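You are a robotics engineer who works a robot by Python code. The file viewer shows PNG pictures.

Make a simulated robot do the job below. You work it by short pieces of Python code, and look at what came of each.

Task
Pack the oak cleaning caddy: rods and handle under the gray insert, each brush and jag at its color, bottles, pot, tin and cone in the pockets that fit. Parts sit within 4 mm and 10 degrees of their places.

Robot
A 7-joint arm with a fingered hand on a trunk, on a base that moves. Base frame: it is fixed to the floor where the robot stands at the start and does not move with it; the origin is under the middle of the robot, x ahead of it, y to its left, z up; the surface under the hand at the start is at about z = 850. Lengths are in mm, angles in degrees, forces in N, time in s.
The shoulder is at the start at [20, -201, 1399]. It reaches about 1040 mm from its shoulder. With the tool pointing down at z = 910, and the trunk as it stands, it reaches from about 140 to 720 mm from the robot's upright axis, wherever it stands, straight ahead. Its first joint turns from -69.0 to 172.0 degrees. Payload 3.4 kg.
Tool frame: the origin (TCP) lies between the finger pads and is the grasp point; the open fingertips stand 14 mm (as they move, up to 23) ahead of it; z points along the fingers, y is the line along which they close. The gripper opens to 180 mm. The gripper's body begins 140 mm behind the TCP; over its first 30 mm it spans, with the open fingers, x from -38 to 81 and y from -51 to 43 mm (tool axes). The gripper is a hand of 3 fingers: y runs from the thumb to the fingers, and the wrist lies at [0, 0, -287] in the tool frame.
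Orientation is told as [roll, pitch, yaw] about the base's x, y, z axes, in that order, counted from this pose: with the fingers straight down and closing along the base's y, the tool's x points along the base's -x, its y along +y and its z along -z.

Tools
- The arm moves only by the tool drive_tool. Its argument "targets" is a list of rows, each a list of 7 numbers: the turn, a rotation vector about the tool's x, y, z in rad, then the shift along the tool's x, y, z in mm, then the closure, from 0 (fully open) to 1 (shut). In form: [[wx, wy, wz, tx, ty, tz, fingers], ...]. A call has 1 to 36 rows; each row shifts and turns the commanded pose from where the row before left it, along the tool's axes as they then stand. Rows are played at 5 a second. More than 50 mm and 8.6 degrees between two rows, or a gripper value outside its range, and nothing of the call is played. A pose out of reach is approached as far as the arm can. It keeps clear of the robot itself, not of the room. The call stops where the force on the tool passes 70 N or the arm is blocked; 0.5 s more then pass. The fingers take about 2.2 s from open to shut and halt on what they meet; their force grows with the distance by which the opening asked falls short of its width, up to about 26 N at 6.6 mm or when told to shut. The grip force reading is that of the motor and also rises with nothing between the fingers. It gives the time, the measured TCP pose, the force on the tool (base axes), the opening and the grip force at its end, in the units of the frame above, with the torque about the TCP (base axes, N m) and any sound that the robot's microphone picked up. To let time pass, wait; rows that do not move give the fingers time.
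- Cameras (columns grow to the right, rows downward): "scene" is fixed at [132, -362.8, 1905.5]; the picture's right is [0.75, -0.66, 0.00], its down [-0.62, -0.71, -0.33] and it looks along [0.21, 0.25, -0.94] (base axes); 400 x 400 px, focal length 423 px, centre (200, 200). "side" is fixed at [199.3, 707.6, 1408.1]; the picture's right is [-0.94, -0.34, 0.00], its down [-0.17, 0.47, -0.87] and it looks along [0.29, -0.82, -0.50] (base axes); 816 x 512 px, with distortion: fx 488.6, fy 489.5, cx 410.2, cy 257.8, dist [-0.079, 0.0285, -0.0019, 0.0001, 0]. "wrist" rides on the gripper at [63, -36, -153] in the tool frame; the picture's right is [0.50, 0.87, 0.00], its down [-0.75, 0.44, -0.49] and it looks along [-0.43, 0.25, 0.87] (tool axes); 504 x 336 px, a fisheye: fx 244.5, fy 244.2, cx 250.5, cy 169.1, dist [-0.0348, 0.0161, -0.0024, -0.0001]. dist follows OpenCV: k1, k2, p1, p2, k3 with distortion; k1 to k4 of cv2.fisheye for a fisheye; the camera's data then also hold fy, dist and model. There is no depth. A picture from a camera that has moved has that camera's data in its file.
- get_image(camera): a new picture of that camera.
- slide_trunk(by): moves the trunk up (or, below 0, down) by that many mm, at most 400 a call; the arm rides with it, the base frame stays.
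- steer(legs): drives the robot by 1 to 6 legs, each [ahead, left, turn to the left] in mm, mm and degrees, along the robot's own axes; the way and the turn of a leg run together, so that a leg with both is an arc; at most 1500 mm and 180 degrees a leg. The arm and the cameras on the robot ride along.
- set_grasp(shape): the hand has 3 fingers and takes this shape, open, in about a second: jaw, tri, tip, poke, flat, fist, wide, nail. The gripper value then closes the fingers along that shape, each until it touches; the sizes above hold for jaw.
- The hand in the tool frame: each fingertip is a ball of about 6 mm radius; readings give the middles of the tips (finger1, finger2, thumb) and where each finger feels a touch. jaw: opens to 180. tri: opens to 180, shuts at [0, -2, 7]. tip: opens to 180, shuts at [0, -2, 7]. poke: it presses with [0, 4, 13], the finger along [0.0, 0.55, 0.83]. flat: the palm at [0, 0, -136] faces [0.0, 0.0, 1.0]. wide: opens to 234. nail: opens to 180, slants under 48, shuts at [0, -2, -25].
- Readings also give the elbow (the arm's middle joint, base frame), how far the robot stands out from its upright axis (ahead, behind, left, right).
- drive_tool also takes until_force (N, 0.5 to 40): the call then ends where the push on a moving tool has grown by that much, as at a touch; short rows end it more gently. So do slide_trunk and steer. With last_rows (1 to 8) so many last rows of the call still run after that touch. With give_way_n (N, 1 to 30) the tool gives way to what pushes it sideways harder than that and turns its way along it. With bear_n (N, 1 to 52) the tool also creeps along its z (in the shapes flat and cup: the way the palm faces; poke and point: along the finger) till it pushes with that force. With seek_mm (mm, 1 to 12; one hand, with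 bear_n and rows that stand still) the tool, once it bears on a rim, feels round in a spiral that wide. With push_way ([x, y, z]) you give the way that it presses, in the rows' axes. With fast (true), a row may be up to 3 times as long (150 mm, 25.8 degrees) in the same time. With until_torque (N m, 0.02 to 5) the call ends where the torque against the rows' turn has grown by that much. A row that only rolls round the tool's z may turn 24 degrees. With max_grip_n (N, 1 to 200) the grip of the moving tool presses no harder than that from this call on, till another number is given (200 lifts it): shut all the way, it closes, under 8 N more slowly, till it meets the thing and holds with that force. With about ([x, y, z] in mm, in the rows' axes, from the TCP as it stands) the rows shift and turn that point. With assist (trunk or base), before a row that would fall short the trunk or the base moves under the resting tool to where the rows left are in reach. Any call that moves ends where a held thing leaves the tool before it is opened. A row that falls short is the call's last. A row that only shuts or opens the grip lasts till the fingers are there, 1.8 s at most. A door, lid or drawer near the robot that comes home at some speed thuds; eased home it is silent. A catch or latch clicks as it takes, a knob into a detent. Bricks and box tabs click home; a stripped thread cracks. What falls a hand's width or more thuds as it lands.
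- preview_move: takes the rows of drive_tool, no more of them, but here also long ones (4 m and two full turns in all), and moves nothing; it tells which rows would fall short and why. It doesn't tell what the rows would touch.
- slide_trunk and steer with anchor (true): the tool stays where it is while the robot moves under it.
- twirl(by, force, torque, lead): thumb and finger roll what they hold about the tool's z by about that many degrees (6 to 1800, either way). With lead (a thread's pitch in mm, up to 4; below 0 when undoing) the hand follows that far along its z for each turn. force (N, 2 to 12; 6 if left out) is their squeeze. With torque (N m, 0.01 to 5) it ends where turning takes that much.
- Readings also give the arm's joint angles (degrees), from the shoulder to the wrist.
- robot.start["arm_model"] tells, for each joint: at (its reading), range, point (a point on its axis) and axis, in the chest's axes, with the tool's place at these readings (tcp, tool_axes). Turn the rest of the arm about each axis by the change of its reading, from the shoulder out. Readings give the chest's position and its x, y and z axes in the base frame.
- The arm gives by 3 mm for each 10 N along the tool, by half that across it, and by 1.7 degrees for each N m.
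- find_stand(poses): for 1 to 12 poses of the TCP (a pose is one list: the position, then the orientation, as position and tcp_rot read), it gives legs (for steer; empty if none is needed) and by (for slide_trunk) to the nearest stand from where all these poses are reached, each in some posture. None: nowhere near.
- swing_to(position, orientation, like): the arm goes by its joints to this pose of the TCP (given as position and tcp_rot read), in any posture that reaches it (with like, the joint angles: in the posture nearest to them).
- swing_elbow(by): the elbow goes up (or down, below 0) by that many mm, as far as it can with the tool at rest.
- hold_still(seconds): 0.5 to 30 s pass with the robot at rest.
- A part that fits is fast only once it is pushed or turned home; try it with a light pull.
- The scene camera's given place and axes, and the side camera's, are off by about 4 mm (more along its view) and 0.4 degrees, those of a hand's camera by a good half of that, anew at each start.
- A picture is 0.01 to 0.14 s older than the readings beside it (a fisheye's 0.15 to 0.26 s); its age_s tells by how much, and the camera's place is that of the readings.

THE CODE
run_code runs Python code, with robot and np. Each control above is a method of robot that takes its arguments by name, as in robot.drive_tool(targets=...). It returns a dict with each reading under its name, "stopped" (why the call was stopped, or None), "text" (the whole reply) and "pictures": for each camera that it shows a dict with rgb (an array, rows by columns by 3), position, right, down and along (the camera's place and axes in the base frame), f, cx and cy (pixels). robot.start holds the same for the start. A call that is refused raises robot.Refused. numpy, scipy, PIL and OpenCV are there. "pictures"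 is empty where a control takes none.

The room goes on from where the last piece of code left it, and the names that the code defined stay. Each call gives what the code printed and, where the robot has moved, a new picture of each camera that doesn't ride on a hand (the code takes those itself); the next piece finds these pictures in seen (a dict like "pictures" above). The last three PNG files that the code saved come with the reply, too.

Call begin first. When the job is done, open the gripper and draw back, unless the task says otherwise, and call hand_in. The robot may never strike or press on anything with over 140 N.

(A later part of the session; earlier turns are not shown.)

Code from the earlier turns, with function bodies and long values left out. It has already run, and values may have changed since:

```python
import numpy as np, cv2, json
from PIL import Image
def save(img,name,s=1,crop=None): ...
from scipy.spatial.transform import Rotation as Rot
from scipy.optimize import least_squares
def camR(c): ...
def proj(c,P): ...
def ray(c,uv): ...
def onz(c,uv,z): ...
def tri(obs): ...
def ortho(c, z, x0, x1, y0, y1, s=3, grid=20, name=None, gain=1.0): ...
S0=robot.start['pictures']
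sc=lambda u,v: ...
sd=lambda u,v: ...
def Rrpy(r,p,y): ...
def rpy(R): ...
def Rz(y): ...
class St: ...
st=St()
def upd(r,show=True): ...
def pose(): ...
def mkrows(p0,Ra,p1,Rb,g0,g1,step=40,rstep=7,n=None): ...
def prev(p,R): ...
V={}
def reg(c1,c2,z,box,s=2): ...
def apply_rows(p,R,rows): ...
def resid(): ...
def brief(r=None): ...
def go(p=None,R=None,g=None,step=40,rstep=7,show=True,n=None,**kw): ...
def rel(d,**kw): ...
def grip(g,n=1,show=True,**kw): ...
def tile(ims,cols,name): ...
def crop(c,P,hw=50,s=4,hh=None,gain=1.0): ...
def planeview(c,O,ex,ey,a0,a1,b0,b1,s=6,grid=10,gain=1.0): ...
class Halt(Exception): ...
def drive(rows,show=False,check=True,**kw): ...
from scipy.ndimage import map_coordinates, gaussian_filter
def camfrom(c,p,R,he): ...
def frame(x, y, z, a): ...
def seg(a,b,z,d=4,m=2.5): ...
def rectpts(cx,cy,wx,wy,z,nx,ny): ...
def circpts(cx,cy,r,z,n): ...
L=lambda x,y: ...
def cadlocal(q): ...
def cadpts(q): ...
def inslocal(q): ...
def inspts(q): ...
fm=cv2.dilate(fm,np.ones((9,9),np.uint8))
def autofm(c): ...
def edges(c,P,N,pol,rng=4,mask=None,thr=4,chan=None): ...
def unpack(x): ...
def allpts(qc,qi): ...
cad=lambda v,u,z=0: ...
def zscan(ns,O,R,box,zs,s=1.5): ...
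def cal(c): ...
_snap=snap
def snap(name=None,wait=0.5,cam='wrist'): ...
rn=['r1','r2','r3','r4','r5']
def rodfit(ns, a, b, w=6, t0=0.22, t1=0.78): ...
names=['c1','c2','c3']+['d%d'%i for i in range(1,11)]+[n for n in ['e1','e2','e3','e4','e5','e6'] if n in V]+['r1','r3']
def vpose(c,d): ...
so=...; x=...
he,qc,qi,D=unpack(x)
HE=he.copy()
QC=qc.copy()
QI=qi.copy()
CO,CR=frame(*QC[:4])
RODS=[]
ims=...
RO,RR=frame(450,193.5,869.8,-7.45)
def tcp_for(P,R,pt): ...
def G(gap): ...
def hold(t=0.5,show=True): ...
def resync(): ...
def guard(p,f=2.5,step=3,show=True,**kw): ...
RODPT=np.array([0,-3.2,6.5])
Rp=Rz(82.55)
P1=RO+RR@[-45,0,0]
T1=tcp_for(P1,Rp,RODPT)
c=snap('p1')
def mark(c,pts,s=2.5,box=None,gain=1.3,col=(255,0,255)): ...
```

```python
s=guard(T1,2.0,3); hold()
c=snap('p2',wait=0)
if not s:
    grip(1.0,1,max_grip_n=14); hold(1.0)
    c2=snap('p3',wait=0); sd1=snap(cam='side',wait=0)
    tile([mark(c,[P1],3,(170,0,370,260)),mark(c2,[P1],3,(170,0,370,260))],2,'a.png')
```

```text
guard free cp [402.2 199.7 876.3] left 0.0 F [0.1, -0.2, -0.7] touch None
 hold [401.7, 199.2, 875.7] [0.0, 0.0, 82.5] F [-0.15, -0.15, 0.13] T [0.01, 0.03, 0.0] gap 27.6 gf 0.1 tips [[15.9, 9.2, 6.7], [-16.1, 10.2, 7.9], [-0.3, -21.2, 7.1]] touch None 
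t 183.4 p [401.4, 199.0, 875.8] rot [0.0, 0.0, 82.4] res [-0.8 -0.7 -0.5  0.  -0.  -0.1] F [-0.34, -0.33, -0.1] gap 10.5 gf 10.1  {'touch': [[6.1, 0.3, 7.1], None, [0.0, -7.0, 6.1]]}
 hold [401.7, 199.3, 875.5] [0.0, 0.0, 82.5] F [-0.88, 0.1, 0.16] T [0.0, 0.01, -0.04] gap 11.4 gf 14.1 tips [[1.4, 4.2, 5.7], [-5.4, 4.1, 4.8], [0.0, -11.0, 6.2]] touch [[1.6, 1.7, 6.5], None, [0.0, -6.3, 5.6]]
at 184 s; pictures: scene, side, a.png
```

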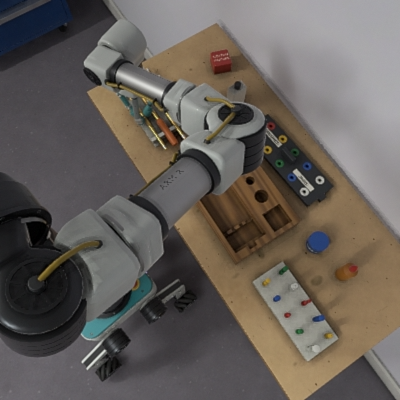

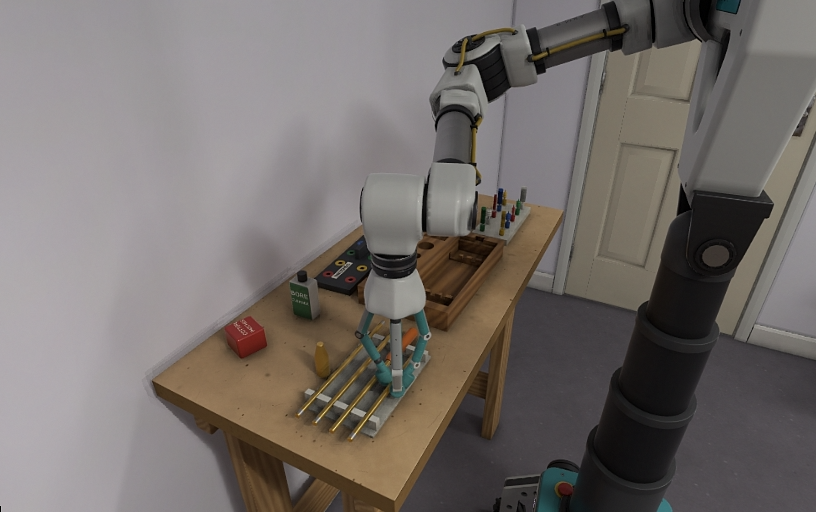

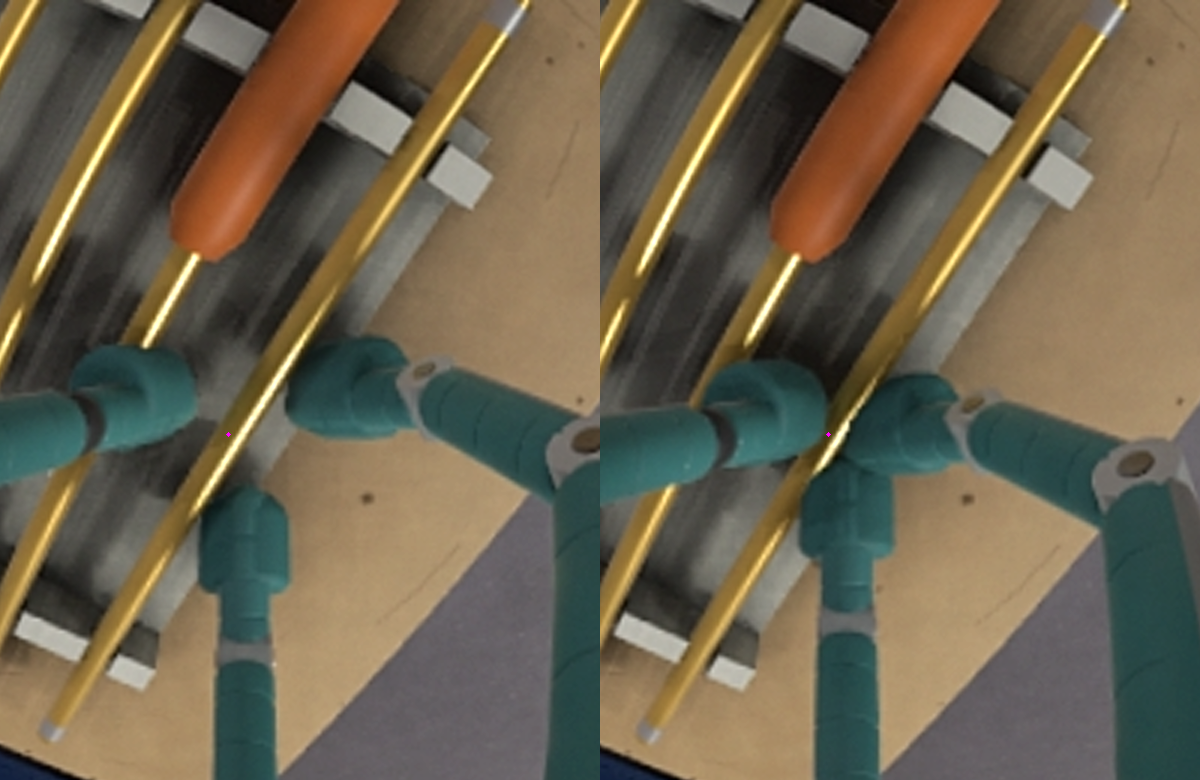

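```python
grip(G(20),2,show=False); hold()
for gp in [12,8,4]:
    grip(G(gp),2,show=False,max_grip_n=200); print(gp); hold(0.7); hold(0.5)
c2=snap('p3',wait=0)
tile([mark(V['p2'],[P1],3,(170,0,370,260)),mark(c2,[P1],3,(170,0,370,260))],2,'a.png')
```

```text
hold [401.9, 199.2, 875.9] [0.0, 0.0, 82.5] F [-0.55, 0.42, 0.02] T [-0.01, 0.02, -0.01] gap 17.0 gf 0.1 tips [[6.6, 6.9, 5.4], [-9.8, 7.4, 5.2], [0.6, -12.8, 5.6]] touch None 
12
 hold [401.4, 199.4, 876.0] [0.0, 0.0, 82.5] F [-1.8, 0.0, 0.0] T [0.05, 0.01, 0.0] gap 14.6 gf 7.0 tips [[5.4, 5.5, 6.2], [-10.5, 4.4, 6.9], [0.6, -13.1, 5.6]] touch [[4.6, -0.4, 6.6], [-10.4, -0.2, 5.5], [0.4, -9.0, 5.7]] 
 hold [403.2, 199.8, 876.3] [0.0, 0.0, 82.5] F [-2.36, 0.67, 0.11] T [-0.01, -0.04, -0.01] gap 12.8 gf 3.0 tips [[3.5, 4.4, 6.3], [-8.0, 3.8, 6.4], [-0.6, -11.8, 6.2]] touch [[4.0, -1.1, 6.0], [-7.9, 0.4, 6.4], [0.7, -7.6, 6.2]] 
8
 hold [403.2, 199.7, 875.9] [0.0, 0.0, 82.5] F [-2.95, 0.11, 0.1] T [-0.02, 0.0, 0.0] gap 12.9 gf 19.6 tips [[3.3, 3.3, 5.8], [-4.3, 2.8, 4.8], [-0.5, -10.7, 5.4]] touch [[1.3, 1.2, 4.9], [-4.4, 1.4, 4.8], [0.0, -7.8, 5.8]] 
 hold [403.1, 199.7, 875.9] [0.0, 0.0, 82.5] F [-2.62, 0.93, -0.04] T [-0.02, 0.01, 0.01] gap 13.0 gf 19.7 tips [[3.3, 3.3, 5.8], [-4.3, 2.8, 4.8], [-0.5, -10.7, 5.4]] touch [[1.0, 0.8, 4.8], [-3.7, 0.9, 5.6], [0.3, -8.4, 5.4]] 
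4
 hold [403.0, 199.7, 875.9] [0.0, 0.0, 82.5] F [-3.06, 0.51, 0.12] T [0.02, 0.02, 0.07] gap 12.8 gf 26.2 tips [[1.9, 2.6, 4.8], [-4.3, 2.8, 4.8], [-0.5, -10.7, 5.4]] touch [[0.9, 1.2, 5.3], [-4.2, 1.4, 5.2], [-0.1, -8.0, 4.6]] 
 hold [402.9, 199.7, 875.9] [0.0, 0.0, 82.5] F [-3.05, 0.35, 0.05] T [0.02, 0.04, 0.02] gap 12.8 gf 25.9 tips [[1.9, 2.6, 4.8], [-4.3, 2.8, 4.8], [-0.5, -10.7, 5.4]] touch [[0.8, 1.8, 4.7], [-4.0, 1.4, 5.5], [-0.1, -8.1, 5.3]]
at 193 s; pictures: scene, side, a.png
```

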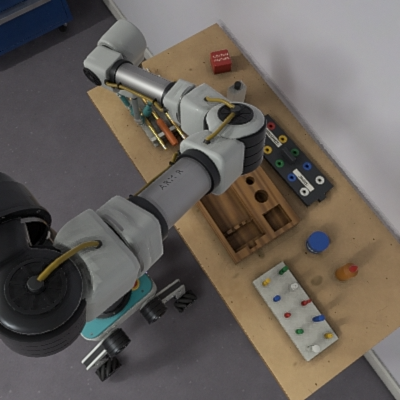

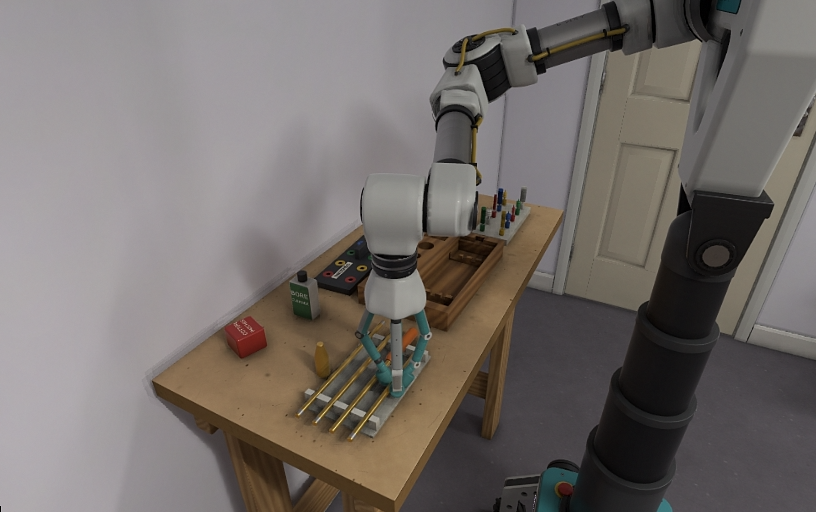

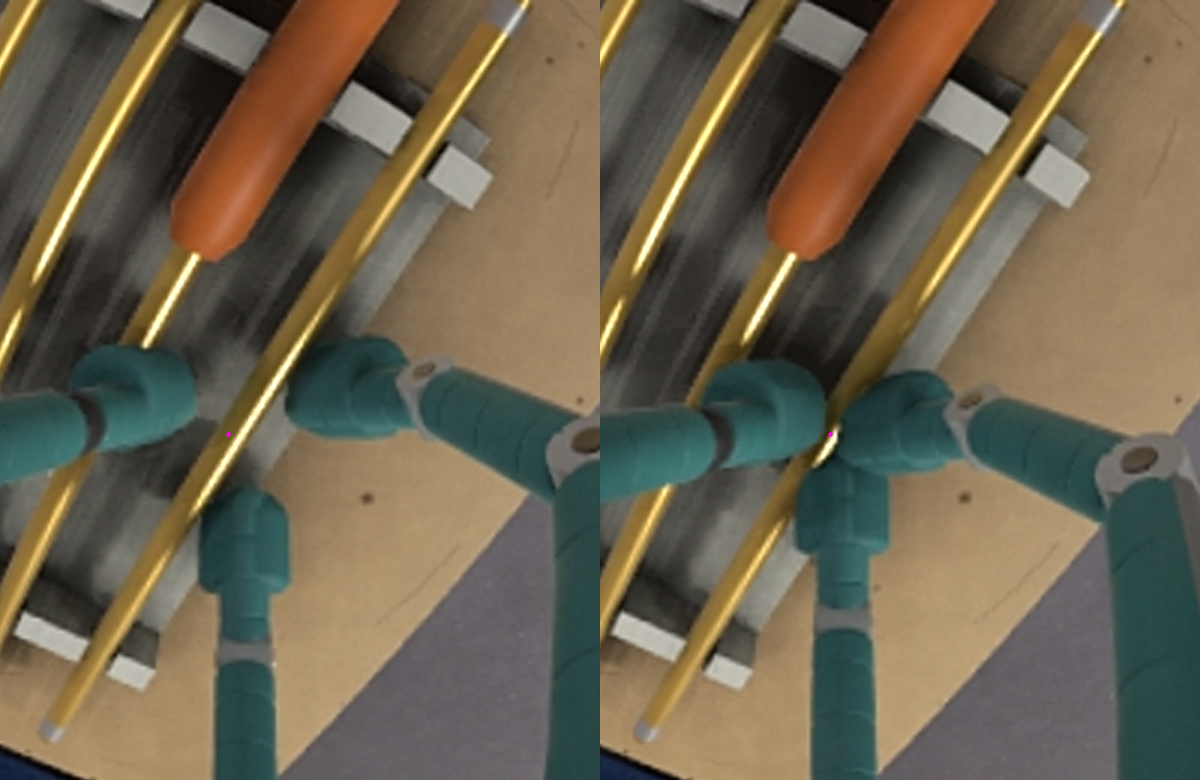

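```python
grip(1.0,1,show=False,max_grip_n=22)
rel((0,0,12),step=2); hold()
rel((0,0,40),step=8); hold()
c=snap('h1',wait=0); s1=snap('h1s',cam='side',wait=0)
tl=lambda pts: [st.cp+st.cR@np.array(p,float) for p in pts]
pts=tl([(u,-3.6,5.5) for u in (-126,-119,-60,0,60,119,126)])
Image.fromarray(mark(c,pts,3.5,(150,0,370,280))).save('a.png')
Image.fromarray(mark(s1,pts,5,(300,270,470,450))).save('b.png')
```

```text
t 195.1 p [402.9, 199.9, 887.0] rot [0.0, 0.0, 82.4] res [ 0.7  0.2 -1.3  0.  -0.  -0.1] F [0.0, -0.2, -1.3] gap 12.2 gf 21.7  {'touch': [None, None, [0.4, -8.0, 4.7]]}
 hold [402.0, 200.6, 887.8] [0.0, 0.0, 82.5] F [0.04, -0.26, -1.17] T [-0.02, 0.0, 0.01] gap 12.2 gf 21.7 tips [[3.1, 2.6, 4.8], [-4.3, 2.8, 4.8], [-0.5, -10.7, 5.4]] touch [None, None, [0.3, -8.1, 4.6]] 
t 197.3 p [402.7, 199.7, 927.3] rot [0.0, 0.0, 82.4] res [ 0.5 -0.  -1.   0.  -0.  -0.1] F [0.2, 0.3, -1.1] gap 12.2 gf 22.2  {'touch': [None, None, [0.3, -8.5, 4.6]]}
 hold [402.5, 199.7, 927.4] [0.0, 0.0, 82.4] F [-0.36, 0.23, -0.91] T [-0.05, -0.01, -0.01] gap 12.2 gf 22.2 tips [[3.1, 2.6, 4.8], [-4.3, 2.8, 4.8], [-0.5, -10.7, 5.4]] touch [None, None, [-0.7, -8.7, 5.5]]
at 198 s; pictures: scene, side, a.png, b.png
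```

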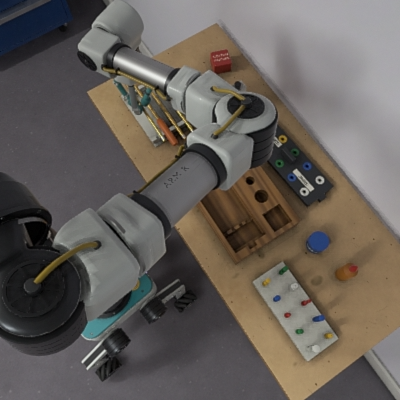

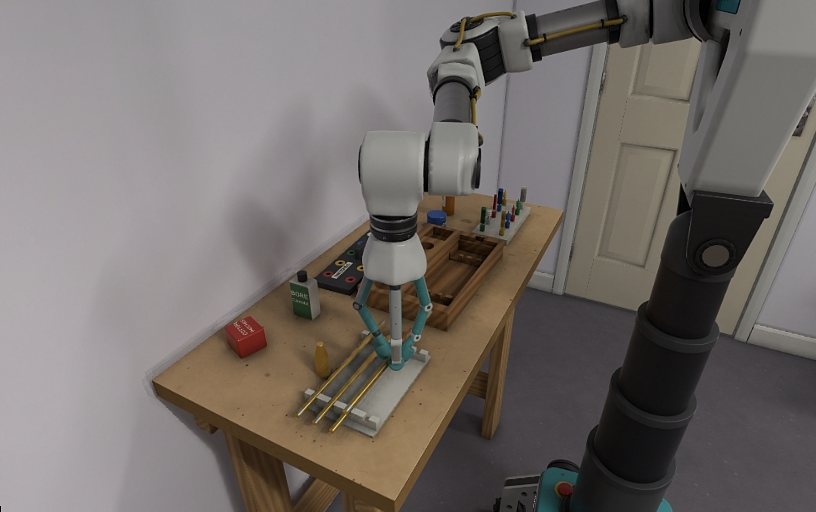

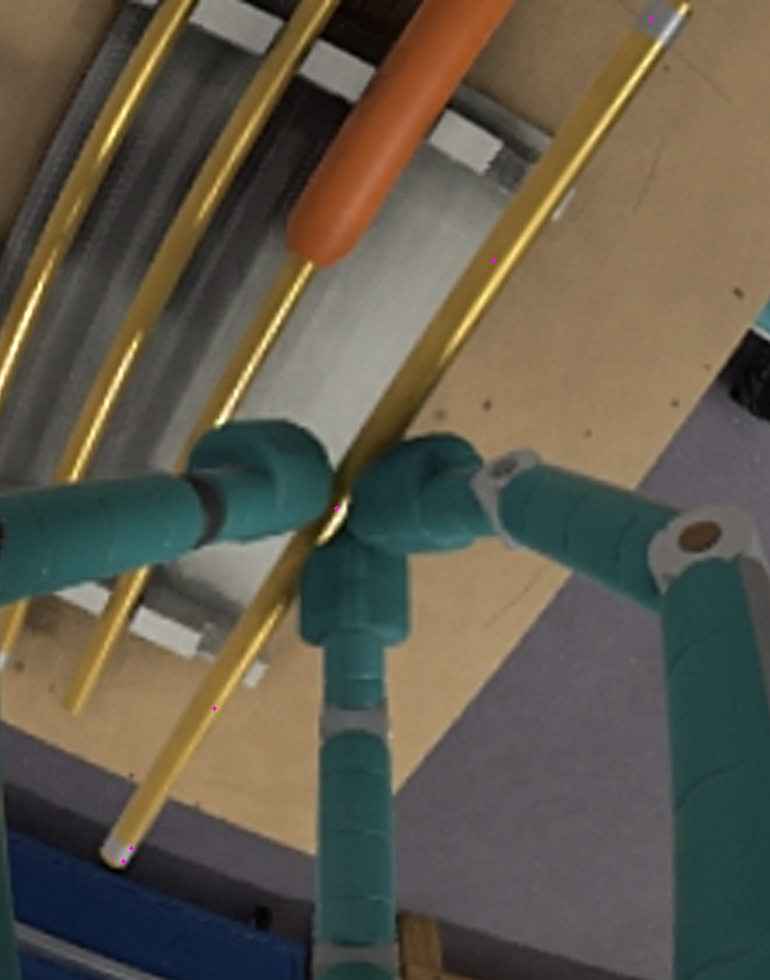

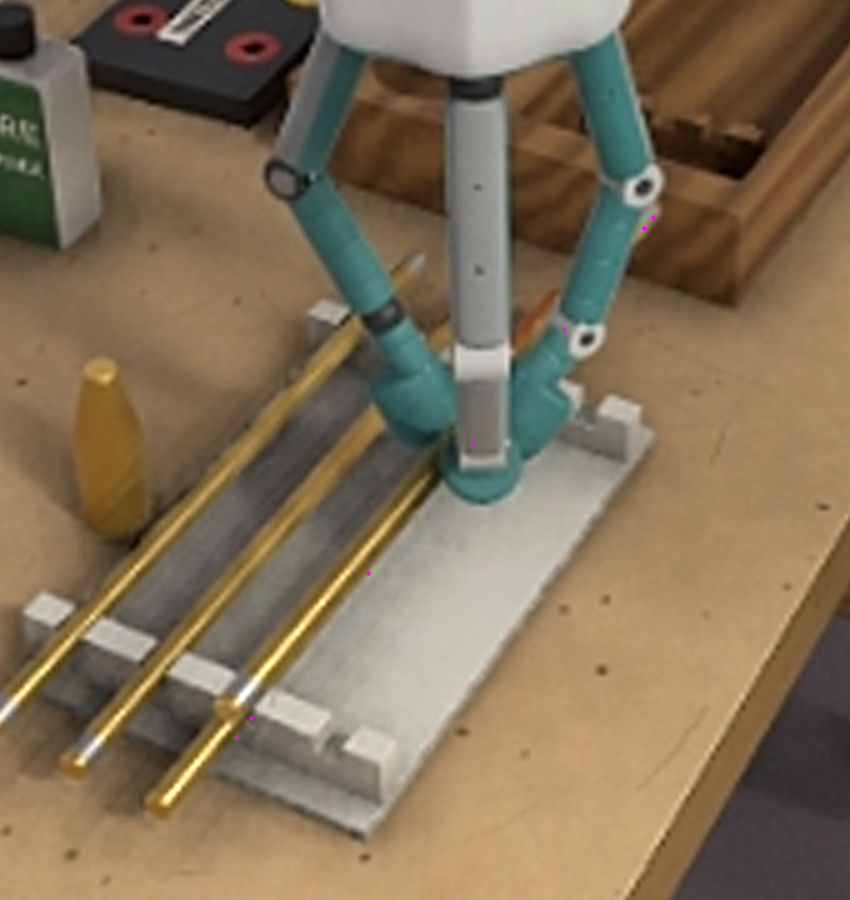

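```python
def movecam(c,d):
    e=dict(c); M=camR(c)@Rot.from_rotvec(np.radians(d[3:6])).as_matrix().T
    e['position']=c['position']+d[:3]; e['right'],e['down'],e['along']=M; return e
def rodobs(c,a,b,T,w=5,mask=None):
    im=c['rgb'].astype(float); ch=(im[...,0]+im[...,1])/2-im[...,2]
    sat=ch/((im[...,0]+im[...,1])/2+10)
    P=a+T[:,None]*(b-a); uv=proj(c,P); t=proj(c,P+(b-a)*0.002)-uv; t/=np.linalg.norm(t,axis=1)[:,None]; nn=np.stack([-t[:,1],t[:,0]],1)
    s=np.arange(-w,w+.01,.25); Q=uv[:,None]+s[None,:,None]*nn[:,None]
    pr=map_coordinates(ch,[Q[...,1],Q[...,0]],order=1); wt=np.clip((pr-15)/20,0,1)
    o=(wt*s).sum(1)/(wt.sum(1)+1e-9)
    return P,uv+o[:,None]*nn,nn
def calfixed(c0,rods=True):
    d=np.zeros(6); P,N,pol=allpts(QC,QI)
    for it,rng in enumerate([5,4,3,2,1.5,1.5]):
        c=movecam(c0,d); ok,e,nn=edges(c,P,N,pol,rng,None)
        PP,E,NN=[P[ok]],[e[ok]],[nn[ok]]
        if rods and it>1:
            for v in(-15,15,45):
                p_,e_,n_=rodobs(c,RO+RR@[v,65,0],RO+RR@[v,-25,0],np.linspace(0,1,15),4); PP.append(p_);E.append(e_);NN.append(n_)
        PP,E,NN=map(np.vstack,(PP,E,NN))
        so=least_squares(lambda d:np.r_[((proj(movecam(c0,d),PP)-E)*NN).sum(1)/0.4,d/([4]*3+[.4]*3)],d,loss='cauchy'); d=so.x
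    print(d.round(2),np.median(np.abs(so.fun))*.4); return d
DS=calfixed(S0['side']); DSC=calfixed(S0['scene'])
SIDE=movecam(S0['side'],DS); SCENE=movecam(S0['scene'],DSC)
def snap(name=None,wait=0.5,cam='wrist'):
    c=_snap(name,wait,cam)
    c['cal']=cal(c) if cam=='wrist' else movecam(c,DS if cam=='side' else DSC)
    return c
s1['cal']=movecam(s1,DS)
Image.fromarray(mark(s1,pts+[RO+RR@[v,u,0] for v in(-15,15,45) for u in(-126,-119,119,126)],5,(290,270,470,450))).save('b.png')
Image.fromarray(mark(SIDE,allpts(QC,QI)[0],5,(310,210,520,340))).save('a.png')
```

```text
[-1.78  6.18 -0.02 -0.04  0.22  0.03] 0.10367580233666483
[-1.71  6.99 -1.42 -0.4   0.03  0.05] 0.11753630361169015
at 198 s; pictures: b.png, a.png
```

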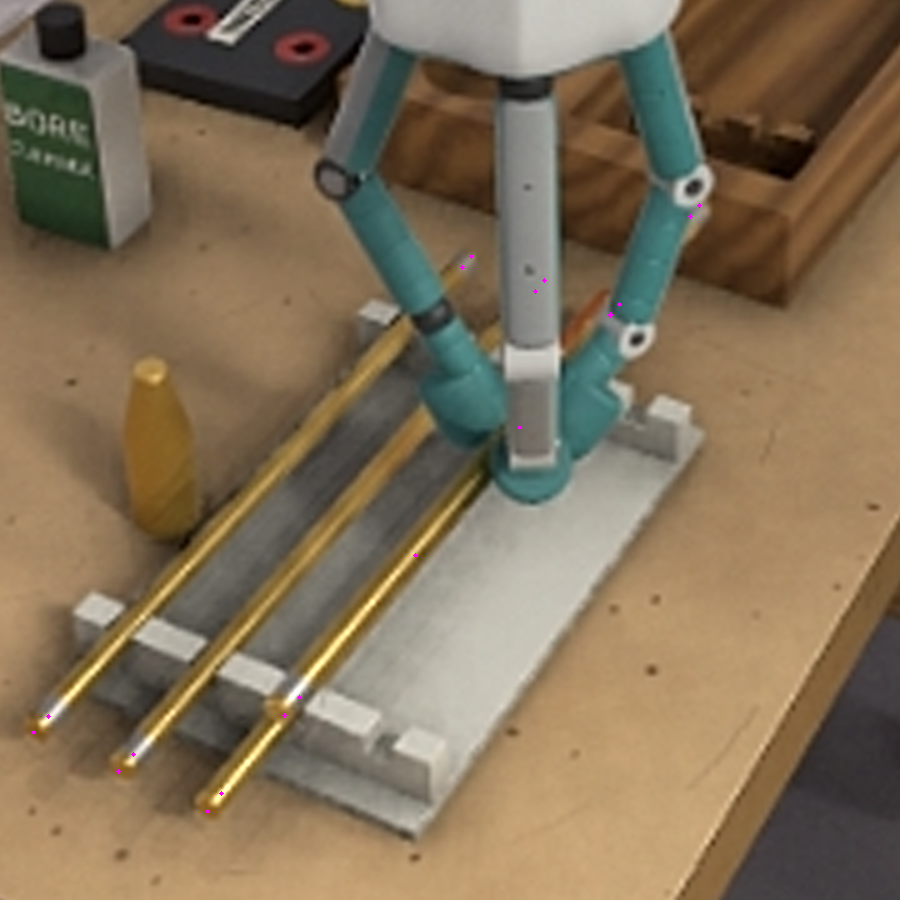

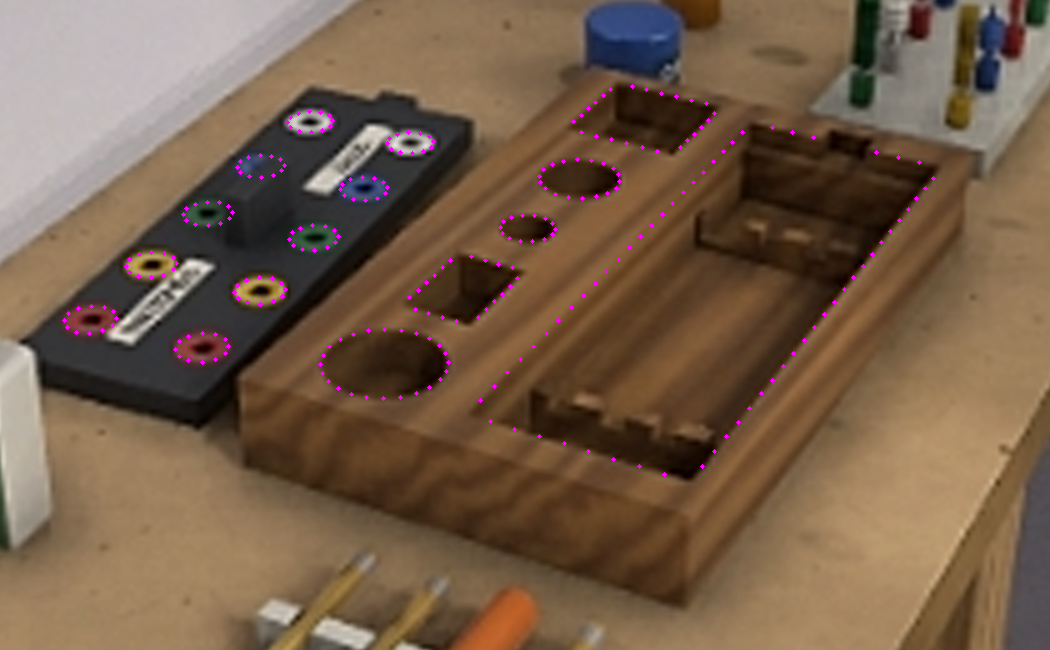

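```python
def edges2(c,P,N,T,pol,g,rng=3,mask=None,thr=4):
    uv=proj(c,P)
    t=proj(c,P+T*0.5)-uv; t/=np.linalg.norm(t,axis=1)[:,None]+1e-9
    n=np.stack([-t[:,1],t[:,0]],1); n*=np.sign(((proj(c,P+N*0.5)-uv)*n).sum(1))[:,None]
    s=np.arange(-rng-1,rng+1.01,0.25); pr=0
    for o in(-1,0,1):
        Q=uv[:,None,:]+s[None,:,None]*n[:,None,:]+o*t[:,None,:]
        pr=pr+map_coordinates(g,[Q[...,1],Q[...,0]],order=1,mode='nearest')/3
    d=(pr[:,4:]-pr[:,:-4]); sd_=s[2:-2]
    d=np.abs(d) if pol==0 else d*pol
    d=gaussian_filter(d,(0,1.0))
    k=np.argmax(d[:,1:-1],1)+1; i=np.arange(len(k)); a,b,cc=d[i,k-1],d[i,k],d[i,k+1]
    o=sd_[k]+0.25*np.clip(0.5*(a-cc)/(a-2*b+cc-1e-9),-1,1); H,W=g.shape
    ok=(b>thr)&(k>1)&(k<d.shape[1]-2)&(uv[:,0]>4)&(uv[:,0]<W-4)&(uv[:,1]>4)&(uv[:,1]<H-4)
    if mask is not None: ok&=mask[np.clip(uv[:,1].round().astype(int),0,H-1),np.clip(uv[:,0].round().astype(int),0,W-1)]==0
    return ok,uv+o[:,None]*n,n
def sil(c,O,ax,S,r):
    P=O+S[:,None]*ax; v=P-c['position']; n=np.cross(ax,v); n/=np.linalg.norm(n,axis=1)[:,None]
    r=np.broadcast_to(r,S.shape)[:,None]
    return np.vstack([P+r*n,P-r*n]),np.vstack([n,-n]),np.tile(ax,(2*len(S),1))
def satch(c):
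    im=gaussian_filter(c['rgb'].astype(float),(.6,.6,0)); m=(im[...,0]+im[...,1])/2
    return 100*(m-im[...,2])/(m+8)
def toolcam(c): return camfrom(c,np.zeros(3),np.eye(3),HE)
def rodpose(x):
    ax=np.array([1,np.tan(np.radians(x[3])),np.tan(np.radians(x[4]))]); return np.array(x[:3]),ax/np.linalg.norm(ax)
def ferrule(c,O,ax,s0,g):
    S=np.arange(s0-12,s0+12,.25); pr=0
    for k in (-.4,0,.4):
        P,N,T=sil(c,O,ax,S,3.5*k); uv=proj(c,P[:len(S)]); pr=pr+map_coordinates(g,[uv[:,1],uv[:,0]],order=1,mode='nearest')/3
    k=np.argmin(pr); half=(pr[k]+np.percentile(pr,85))/2
    i=k
    while i>0 and pr[i]<half: i-=1
    j=k
    while j<len(S)-1 and pr[j]<half: j+=1
    return S[i],S[j]
def rodinhand(w,s=None,handle=0,show='a.png'):
    cw=toolcam(w); x=np.array([0,-3.6,5.3,0,0,3.5]); cams=[(cw,satch(w),autofm(w),1.0)]
    if s is not None:
        cs=dict(s['cal']); p,R=vpose(s,np.zeros(6)); cs['position']=R.T@(cs['position']-p)
        for k in('right','down','along'): cs[k]=R.T@cs[k]
        cams.append((cs,satch(s),autofm(s),0.5))
    S=np.r_[np.linspace(-110,-45,24),np.linspace(25,108,24)]
    if handle: S=S[S*handle<25]
    for rng in(5,3,2,2):
        O,ax=rodpose(x); ob=[edges2(c,*sil(c,O,ax,S,x[5]),-1,g,rng*(1 if wt==1 else .6),m,2.5) for c,g,m,wt in cams]
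        def f(x):
            O,ax=rodpose(x); out=[[x[0],(x[1]+3.6)/1.5,(x[2]-5.3)/.7,x[3]/3,x[4]/1.5,(x[5]-3.5)/.3]]
            for (c,g,m,wt),(ok,e,n) in zip(cams,ob):
                r=((proj(c,sil(c,O,ax,S,x[5])[0])-e)*n).sum(1)[ok]/.5; out.append(wt*np.sign(r)*np.sqrt(np.log1p(r*r)))
            return np.concatenate(out)
        x=least_squares(f,x).x
    O,ax=rodpose(x); print('rod in hand',x.round(2),[o[0].sum() for o in ob])
    if not handle: print('ferrules',[ferrule(c,O,ax,s0,g) for c,g,m,wt in cams for s0 in(-119,119)])
    if show:
        ims=[planeview(cw,O,ax,np.cross(-ax,(O+ax*a0-cw['position'])/np.linalg.norm(np.cross(ax,O-cw['position']))),a0-20,a0+20,-12,12,12,5,1.3) for a0 in(-115,115,30*handle)]
        tile(ims,3,show)
    return x
xr=rodinhand(c); xr=rodinhand(c,s1)
c0=V['p1']['cal']; print('on rack',[ferrule(c0,P1,-RR[:,1],s0,satch(c0)) for s0 in(-119,119)])
for n in ['r2','r4']: print('on rack',[ferrule(V[n]['cal'],P1,-RR[:,1],s0,satch(V[n])) for s0 in(-119,119)])
```

```text
rod in hand [ 0.   -3.9   5.28  1.02  0.07  3.8 ] [np.int64(96)]
ferrules [(np.float64(-129.0), np.float64(-118.0)), (np.float64(116.0), np.float64(124.5))]
rod in hand [ 0.   -3.89  5.36  0.91 -0.42  3.8 ] [np.int64(96), np.int64(48)]
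ferrules [(np.float64(-130.5), np.float64(-119.25)), (np.float64(115.5), np.float64(124.25)), (np.float64(-121.0), np.float64(-111.75)), (np.float64(107.0), np.float64(114.0))]
on rack [(np.float64(-128.0), np.float64(-118.5)), (np.float64(115.5), np.float64(124.25))]
on rack [(np.float64(-125.75), np.float64(-116.25)), (np.float64(115.5), np.float64(124.5))]
on rack [(np.float64(-126.0), np.float64(-116.0)), (np.float64(115.5), np.float64(124.25))]
at 198 s; pictures: a.png
```

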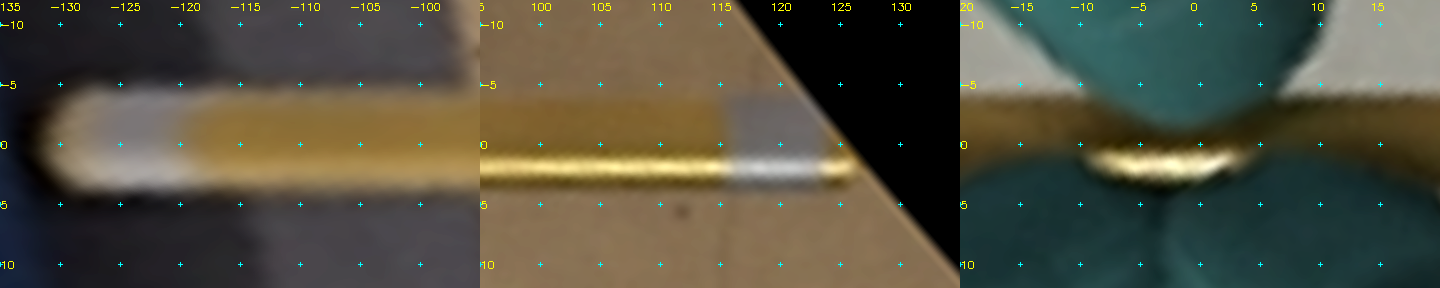

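```python
def handmask(c):
    m=autofm(c); im=c['rgb'].astype(int)
    m2=np.zeros_like(m)
    cv2.fillPoly(m2,[np.array([(90,132),(145,132),(170,336),(90,336)]),np.array([(345,132),(405,132),(405,336),(338,336)]),np.array([(236,200),(268,200),(268,336),(236,336)])],1)
    return m|m2
def localize(c,model=None,show=True,extra=None):
    P,N,pol=model if model is not None else cadpts(QC)
    m=handmask(c)
    if extra is not None: m=m|extra
    d=np.zeros(6)
    for rng in(4,3,2,2):
        cc=camfrom(c,*vpose(c,d),HE); ok,e,nn=edges(cc,P,N,pol,rng,m)
        def f(d):
            r=((proj(camfrom(c,*vpose(c,d),HE),P[ok])-e[ok])*nn[ok]).sum(1)/.4
            return np.r_[np.sign(r)*np.sqrt(np.log1p(r*r)),d/([.8]*3+[.15]*3)]
        so=least_squares(f,d); d=so.x
    p,R=vpose(c,d); c['cal']=camfrom(c,p,R,HE); c['lp'],c['lR']=p,R
    if show: print('loc n',ok.sum(),'true-cmd',(p-c['cp']).round(2),np.degrees(Rot.from_matrix(R@c['cR'].T).as_rotvec()).round(2),'med',np.median(np.abs(so.fun)).round(2))
    return p,R
def rodR(side,tilt,x):
    # side=-1: fingers toward near wall ; +1: toward far wall
    v,u,z=CR[:,0],CR[:,1],np.array([0,0,1.]); t=np.radians(tilt)
    tz=side*np.sin(t)*v-np.cos(t)*z; tx=side*u; ty=np.cross(tz,tx)
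    R=np.stack([tx,ty,tz],1); O,ax=rodpose(x)
    k=np.cross(ax,[1,0,0]); return R@Rot.from_rotvec(k).as_matrix()
xr=np.array([-0.3,-3.9,5.3,0.95,-0.2,3.6])
Rq=rodR(-1,27,xr); print(rpy(Rq))
rel((0,0,50))
go(tcp_for(cad(-31,0,70),Rq,xr[:3]),Rq,step=25,rstep=4)
go(tcp_for(cad(-31,0,20),Rq,xr[:3]),Rq,step=15)
c=snap('q1'); p,R=localize(c); print(st.r['joint angles'],st.r['elbow'])
x2=rodinhand(c,show='b.png')
Image.fromarray(mark(c,cadpts(QC)[0],2.5,gain=1.6)).save('a.png')
```

```text
[26.99598113 -0.60942737 82.34781178]
t 198.6 p [402.6, 200.4, 976.6] rot [-0.1, -0.1, 82.5] res [ 0.4  0.7 -1.7  0.1 -0.1 -0.1] F [-0.7, 0.8, -0.8] gap 12.2 gf 21.9  {'touch': [None, None, [0.0, -8.0, 4.9]]}
t 202.0 p [366.8, -125.4, 969.6] rot [27.0, -0.7, 82.3] res [-1.  -1.  -1.5  0.1 -0.  -0. ] F [0.6, -0.7, 0.3] gap 12.2 gf 21.8  {'touch': [None, None, [-0.7, -8.0, 4.4]]}
t 203.4 p [368.7, -125.1, 919.6] rot [27.1, -0.6, 82.3] res [ 0.9 -0.7 -1.5  0.   0.1 -0. ] F [-0.2, -0.4, -0.6] gap 12.2 gf 21.5  {'touch': [None, None, [-0.3, -8.3, 5.1]]}
loc n 86 true-cmd [-0.23 -1.1  -1.82] [-0.04  0.1   0.04] med 0.43
[74.3, 41.8, -101.1, 111.7, 97.6, -80.1, -104.9] [312.7, -434.9, 1309.3]
rod in hand [ 0.05 -6.05  5.36  2.95  3.22  3.9 ] [np.int64(95)]
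ferrules [(np.float64(-118.5), np.float64(-111.25)), (np.float64(118.0), np.float64(127.0))]
at 204 s; pictures: scene, side, b.png, a.png
```

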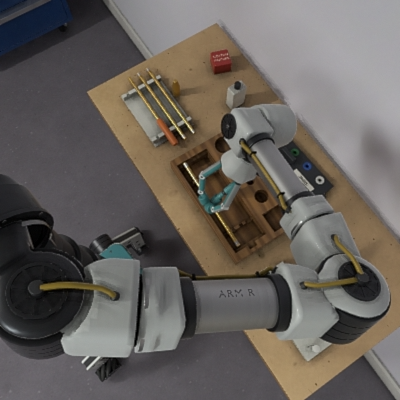

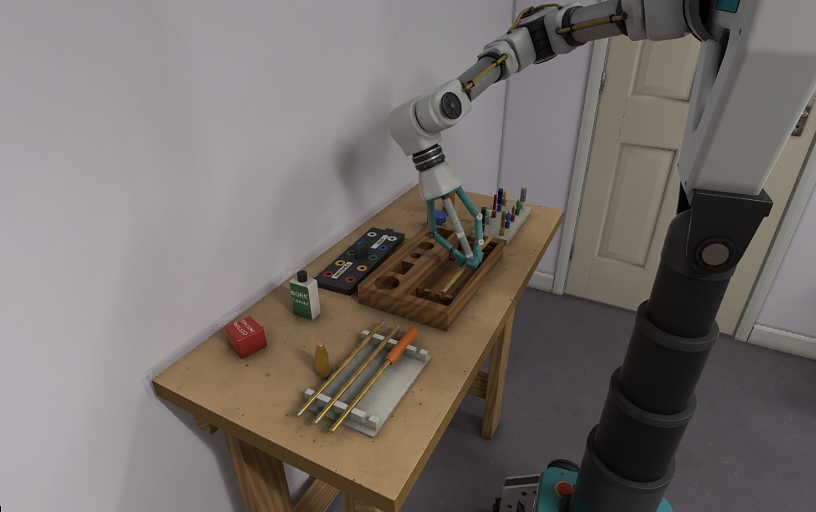

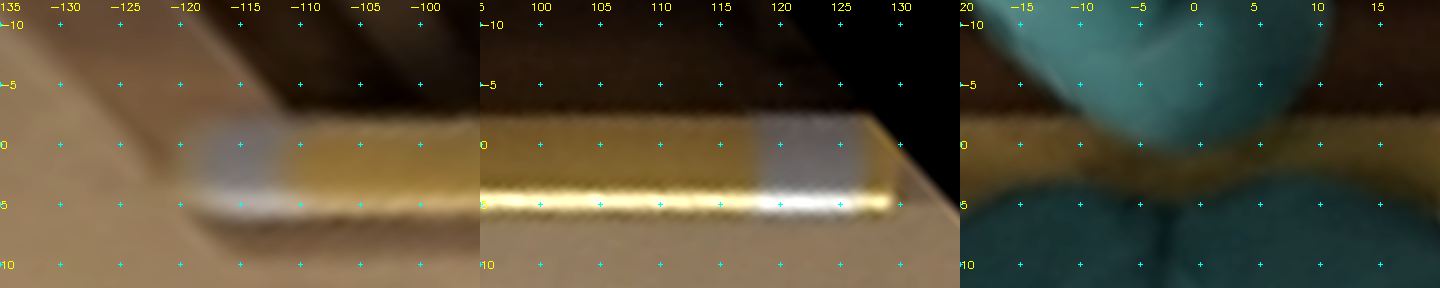

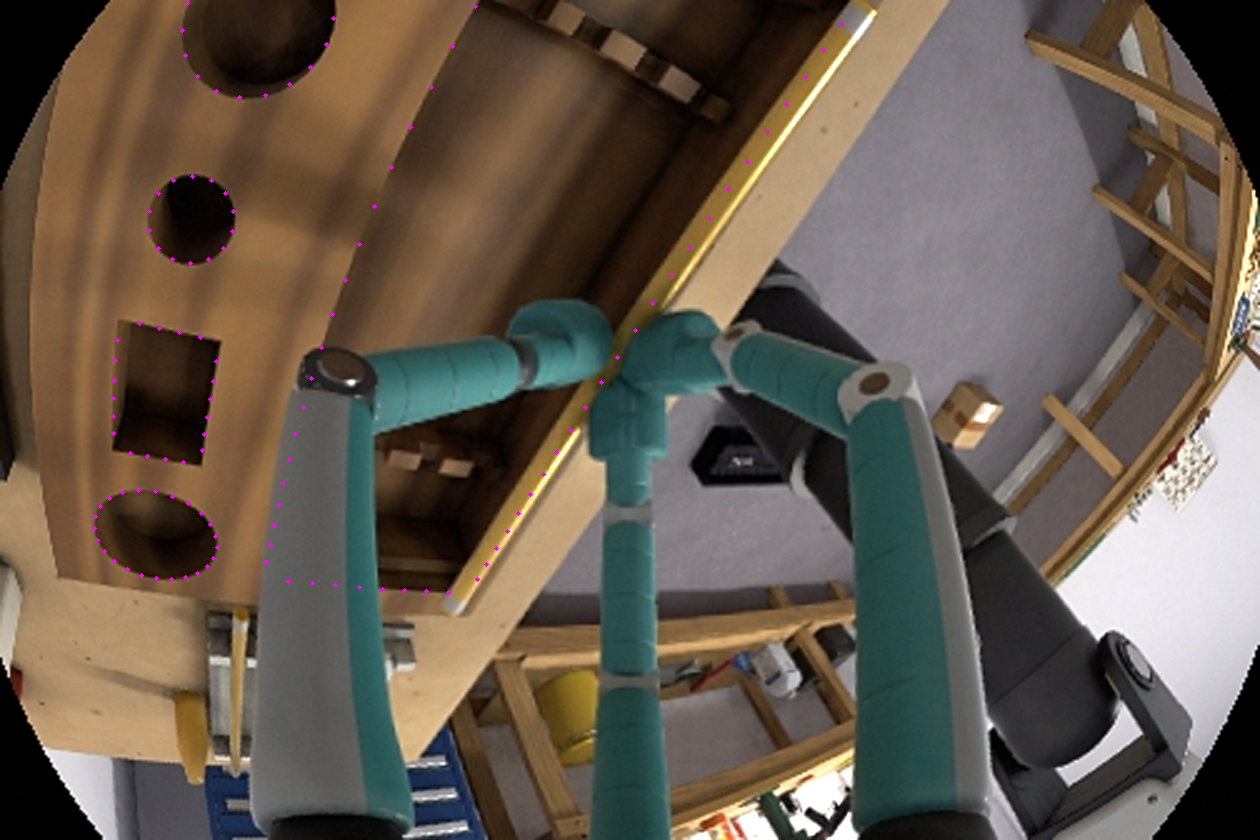

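```python
def rodview(w,x,s=4.5,gain=1.4):
    cw=toolcam(w); O,ax=rodpose(x); n=np.cross(-ax,O-cw['position']); n/=np.linalg.norm(n)
    return planeview(cw,O,ax,n,-140,140,-15,15,s,10,gain)
tile([rodview(V['h1'],xr,6),rodview(V['q1'],xr,6)],1,'a.png')
def satch(c):
    im=gaussian_filter(c['rgb'].astype(float),(.6,.6,0)); 
    return im[...,1]-im[...,2]
rodinhand(V['h1'],show=None); rodinhand(V['q1'],show=None)
```

```text
rod in hand [ 0.   -4.21  5.33  0.96  0.19  3.48] [np.int64(94)]
ferrules [(np.float64(-131.0), np.float64(-117.75)), (np.float64(116.0), np.float64(125.0))]
rod in hand [ 0.01 -4.11  5.29  2.24  0.27  3.81] [np.int64(95)]
ferrules [(np.float64(-128.0), np.float64(-117.5)), (np.float64(116.0), np.float64(124.5))]
at 204 s; pictures: a.png
```

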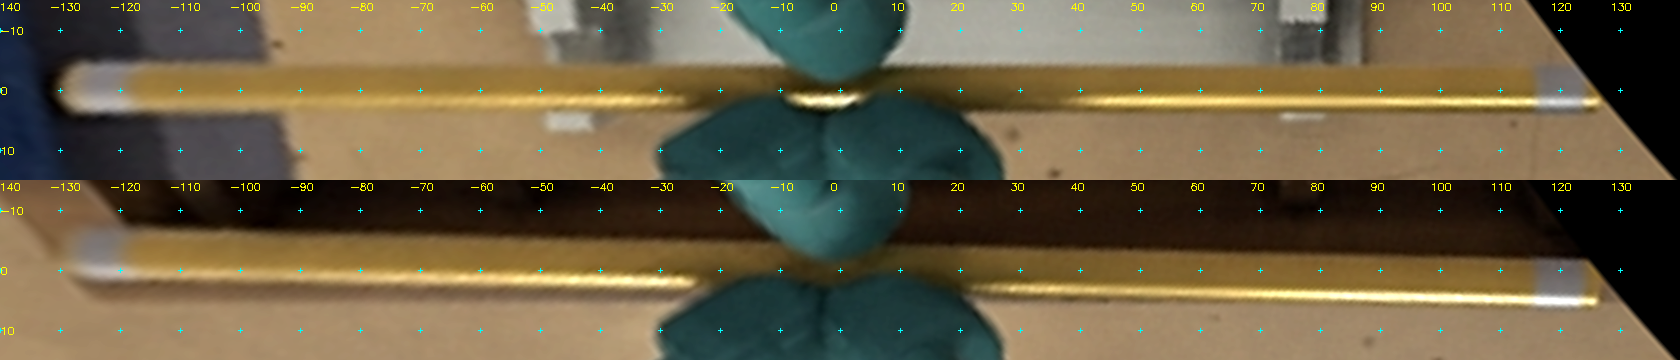

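```python
def rodincad(c,x):
    p,R=c['lp'],c['lR']; O,ax=rodpose(x)
    out=np.array([CR.T@(p+R@(O+ax*s)-CO) for s in(-78,0,78)]); print('rod in caddy frame',out.round(1).tolist()); return out
def adopt(c,k=0.8):
    st.cp=st.cp+k*(c['lp']-c['cp'])
adopt(V['q1'])
xr=np.array([-0.3,-4.1,5.3,2.24,0.0,3.6]); Rq=rodR(-1,27,xr)
go(tcp_for(cad(-28,0,8),Rq,xr[:3]),Rq,step=4,rstep=0.5)
c=snap('q2'); localize(c); x2=rodinhand(c,show=None); rodincad(c,x2)
s=guard(tcp_for(cad(-28,0,-12),Rq,xr[:3]),2.0,3); hold()
c=snap('q3',wait=0); localize(c); x2=rodinhand(c,show=None); rodincad(c,x2)
Image.fromarray(mark(c,[cad(v,u,-19.5) for v in(-33,-11,11,33) for u in(-78,78)],2.5,gain=2)).save('a.png')
```

```text
t 205.0 p [370.4, -124.5, 910.0] rot [26.9, -1.1, 83.7] res [-0.2  0.4  0.8  0.1 -0.1  0.1] F [-0.1, 0.0, -0.6] gap 12.2 gf 22.1  {'touch': [None, None, [0.0, -7.4, 5.3]]}
loc n 92 true-cmd [ 0.2   0.23 -0.08] [ 0.08 -0.1  -0.  ] med 0.31
rod in hand [ 0.01 -4.14  5.26  2.28  0.23  3.99] [np.int64(95)]
ferrules [(np.float64(-128.0), np.float64(-117.5)), (np.float64(115.75), np.float64(124.5))]
rod in caddy frame [[-27.6, 78.0, 8.3], [-27.8, -0.0, 7.9], [-28.0, -78.0, 7.6]]
 guard free cp [ 370.6 -124.9  889.2] left 0.0 F [0.6, -1.1, -0.9] touch [None, None, [-0.2, -7.7, 4.7]]
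 hold [372.4, -125.1, 889.5] [26.9, -1.1, 83.6] F [0.13, 0.06, -0.94] T [0.01, -0.04, 0.03] gap 12.2 gf 21.7 tips [[3.1, 2.6, 4.8], [-4.3, 2.8, 4.8], [-0.5, -10.7, 5.4]] touch [None, None, [0.0, -8.3, 5.1]] 
loc n 92 true-cmd [ 0.58 -0.31  0.97] [ 0.15 -0.05 -0.05] med 0.33
rod in hand [ 0.01 -4.04  5.25  2.34  0.24  4.01] [np.int64(95)]
ferrules [(np.float64(-131.0), np.float64(-117.5)), (np.float64(115.75), np.float64(124.5))]
rod in caddy frame [[-27.1, 77.5, -10.5], [-27.4, -0.5, -11.0], [-27.7, -78.5, -11.4]]
at 208 s; pictures: scene, side, a.png
```

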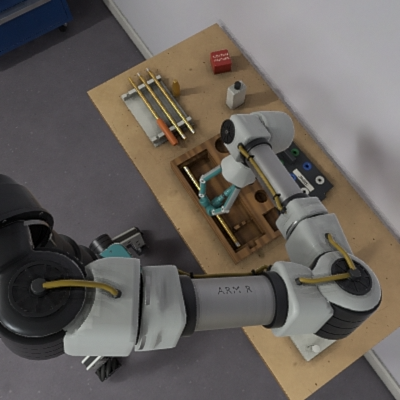

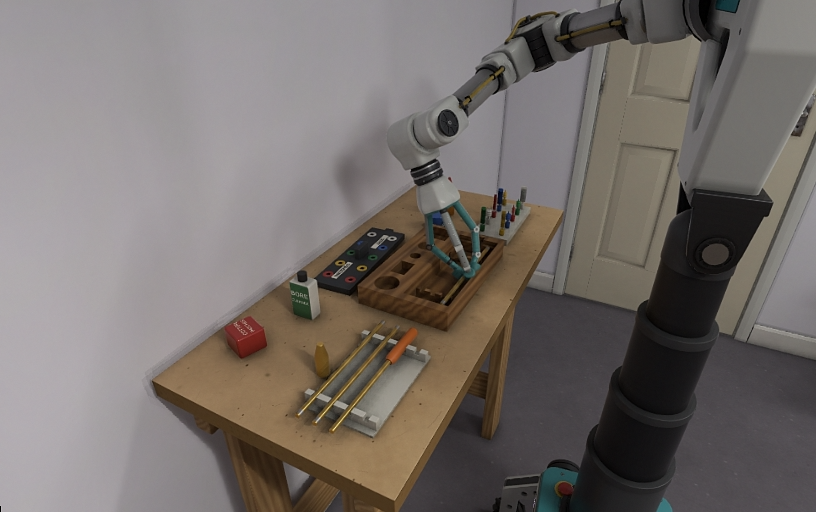

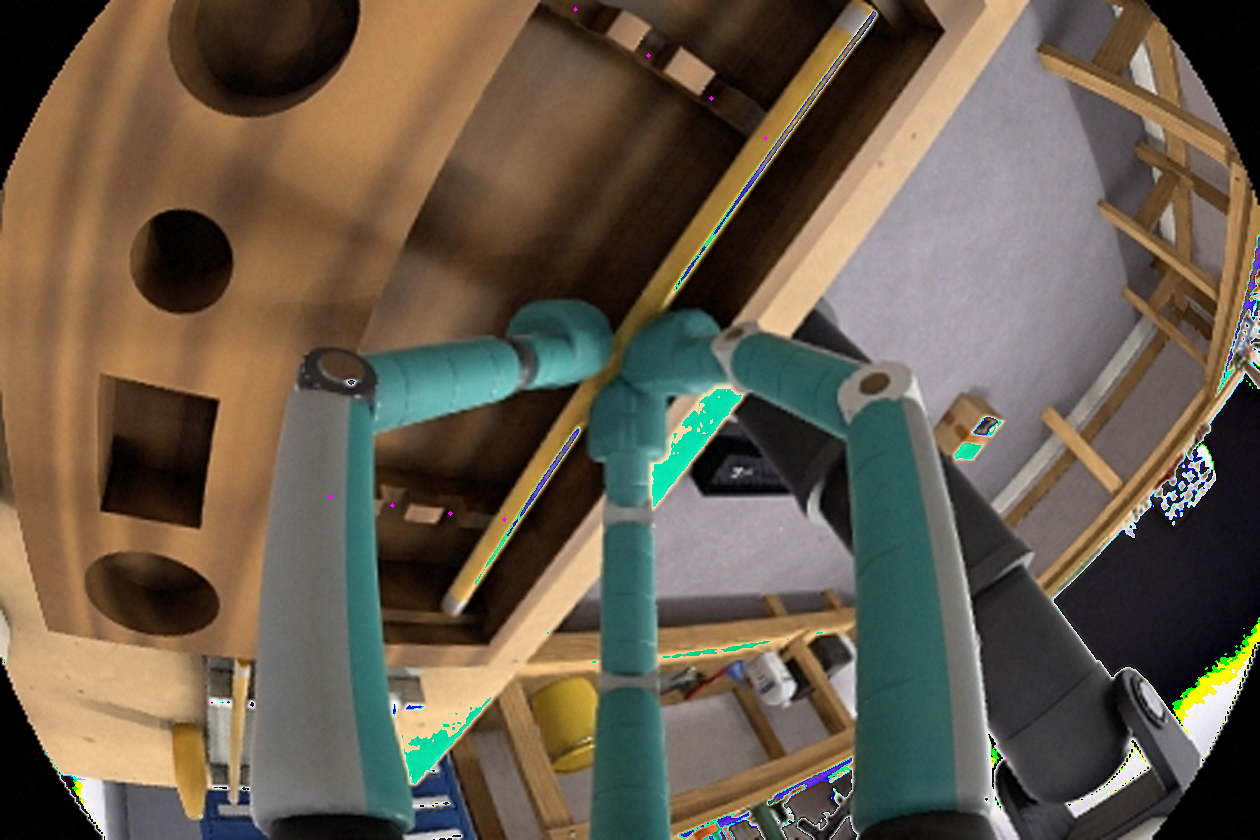

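```python
adopt(V['q3'],0.6)
xr[3]=2.3; Rq=rodR(-1,27,xr)
s=guard(tcp_for(cad(-30,0,-14),Rq,xr[:3]),1.8,1,R=Rq)
if not s: s=guard(tcp_for(cad(-32.3,0,-14),Rq,xr[:3]),1.8,0.7)
hold(); c=snap('q4',wait=0); localize(c); x2=rodinhand(c,show=None); rodincad(c,x2)
if not s:
    s=guard(tcp_for(cad(-32.3,0,-23),Rq,xr[:3]),1.8,0.8)
    hold(); c=snap('q5',wait=0); localize(c); x2=rodinhand(c,show=None); rodincad(c,x2)
Image.fromarray(mark(c,[cad(v,u,-19.5) for v in(-33,-11,11,33) for u in(-79,79)],2.5,gain=1.8)).save('a.png')
```

```text
guard free cp [ 368.6 -124.6  887.2] left 0.0 F [0.2, -0.4, -0.4] touch [None, None, [0.1, -7.9, 4.3]]
 guard free cp [ 366.3 -124.3  887.2] left 0.0 F [-1.0, -1.0, -1.1] touch [None, None, [-0.4, -7.7, 4.4]]
 hold [367.2, -125.3, 887.1] [26.9, -1.1, 83.6] F [0.17, 0.12, -1.12] T [-0.02, 0.01, -0.05] gap 12.2 gf 21.8 tips [[3.1, 2.6, 4.8], [-4.3, 2.8, 4.8], [-0.5, -10.7, 5.4]] touch [None, None, [-0.2, -8.2, 4.6]] 
loc n 91 true-cmd [ 0.85 -0.65 -0.29] [ 0.11 -0.04 -0.06] med 0.31
rod in hand [ 0.01 -4.06  5.25  2.37  0.32  4.02] [np.int64(95)]
ferrules [(np.float64(-131.0), np.float64(-117.5)), (np.float64(115.75), np.float64(124.75))]
rod in caddy frame [[-31.0, 77.2, -13.7], [-31.4, -0.8, -14.2], [-31.7, -78.8, -14.7]]
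 guard STOP cp [ 366.3 -124.3  884.4] left 6.2 F [0.4, 0.8, 1.1] touch [None, None, [-0.5, -8.2, 5.1]]
 hold [366.8, -124.3, 884.5] [26.8, -1.1, 83.6] F [0.18, 0.24, 0.55] T [0.03, -0.03, -0.05] gap 12.3 gf 22.0 tips [[3.1, 2.6, 4.8], [-4.3, 2.8, 4.8], [-0.5, -10.7, 5.4]] touch [None, None, [-0.1, -8.1, 4.4]] 
loc n 90 true-cmd [ 0.55 -0.35  0.53] [ 0.11 -0.08 -0.09] med 0.37
rod in hand [ 0.01 -3.81  5.24  2.46  0.65  4.  ] [np.int64(95)]
ferrules [(np.float64(-131.0), np.float64(-117.25)), (np.float64(116.0), np.float64(125.0))]
rod in caddy frame [[-31.2, 77.4, -15.2], [-31.9, -0.6, -16.1], [-32.6, -78.6, -16.9]]
at 213 s; pictures: scene, side, a.png
```

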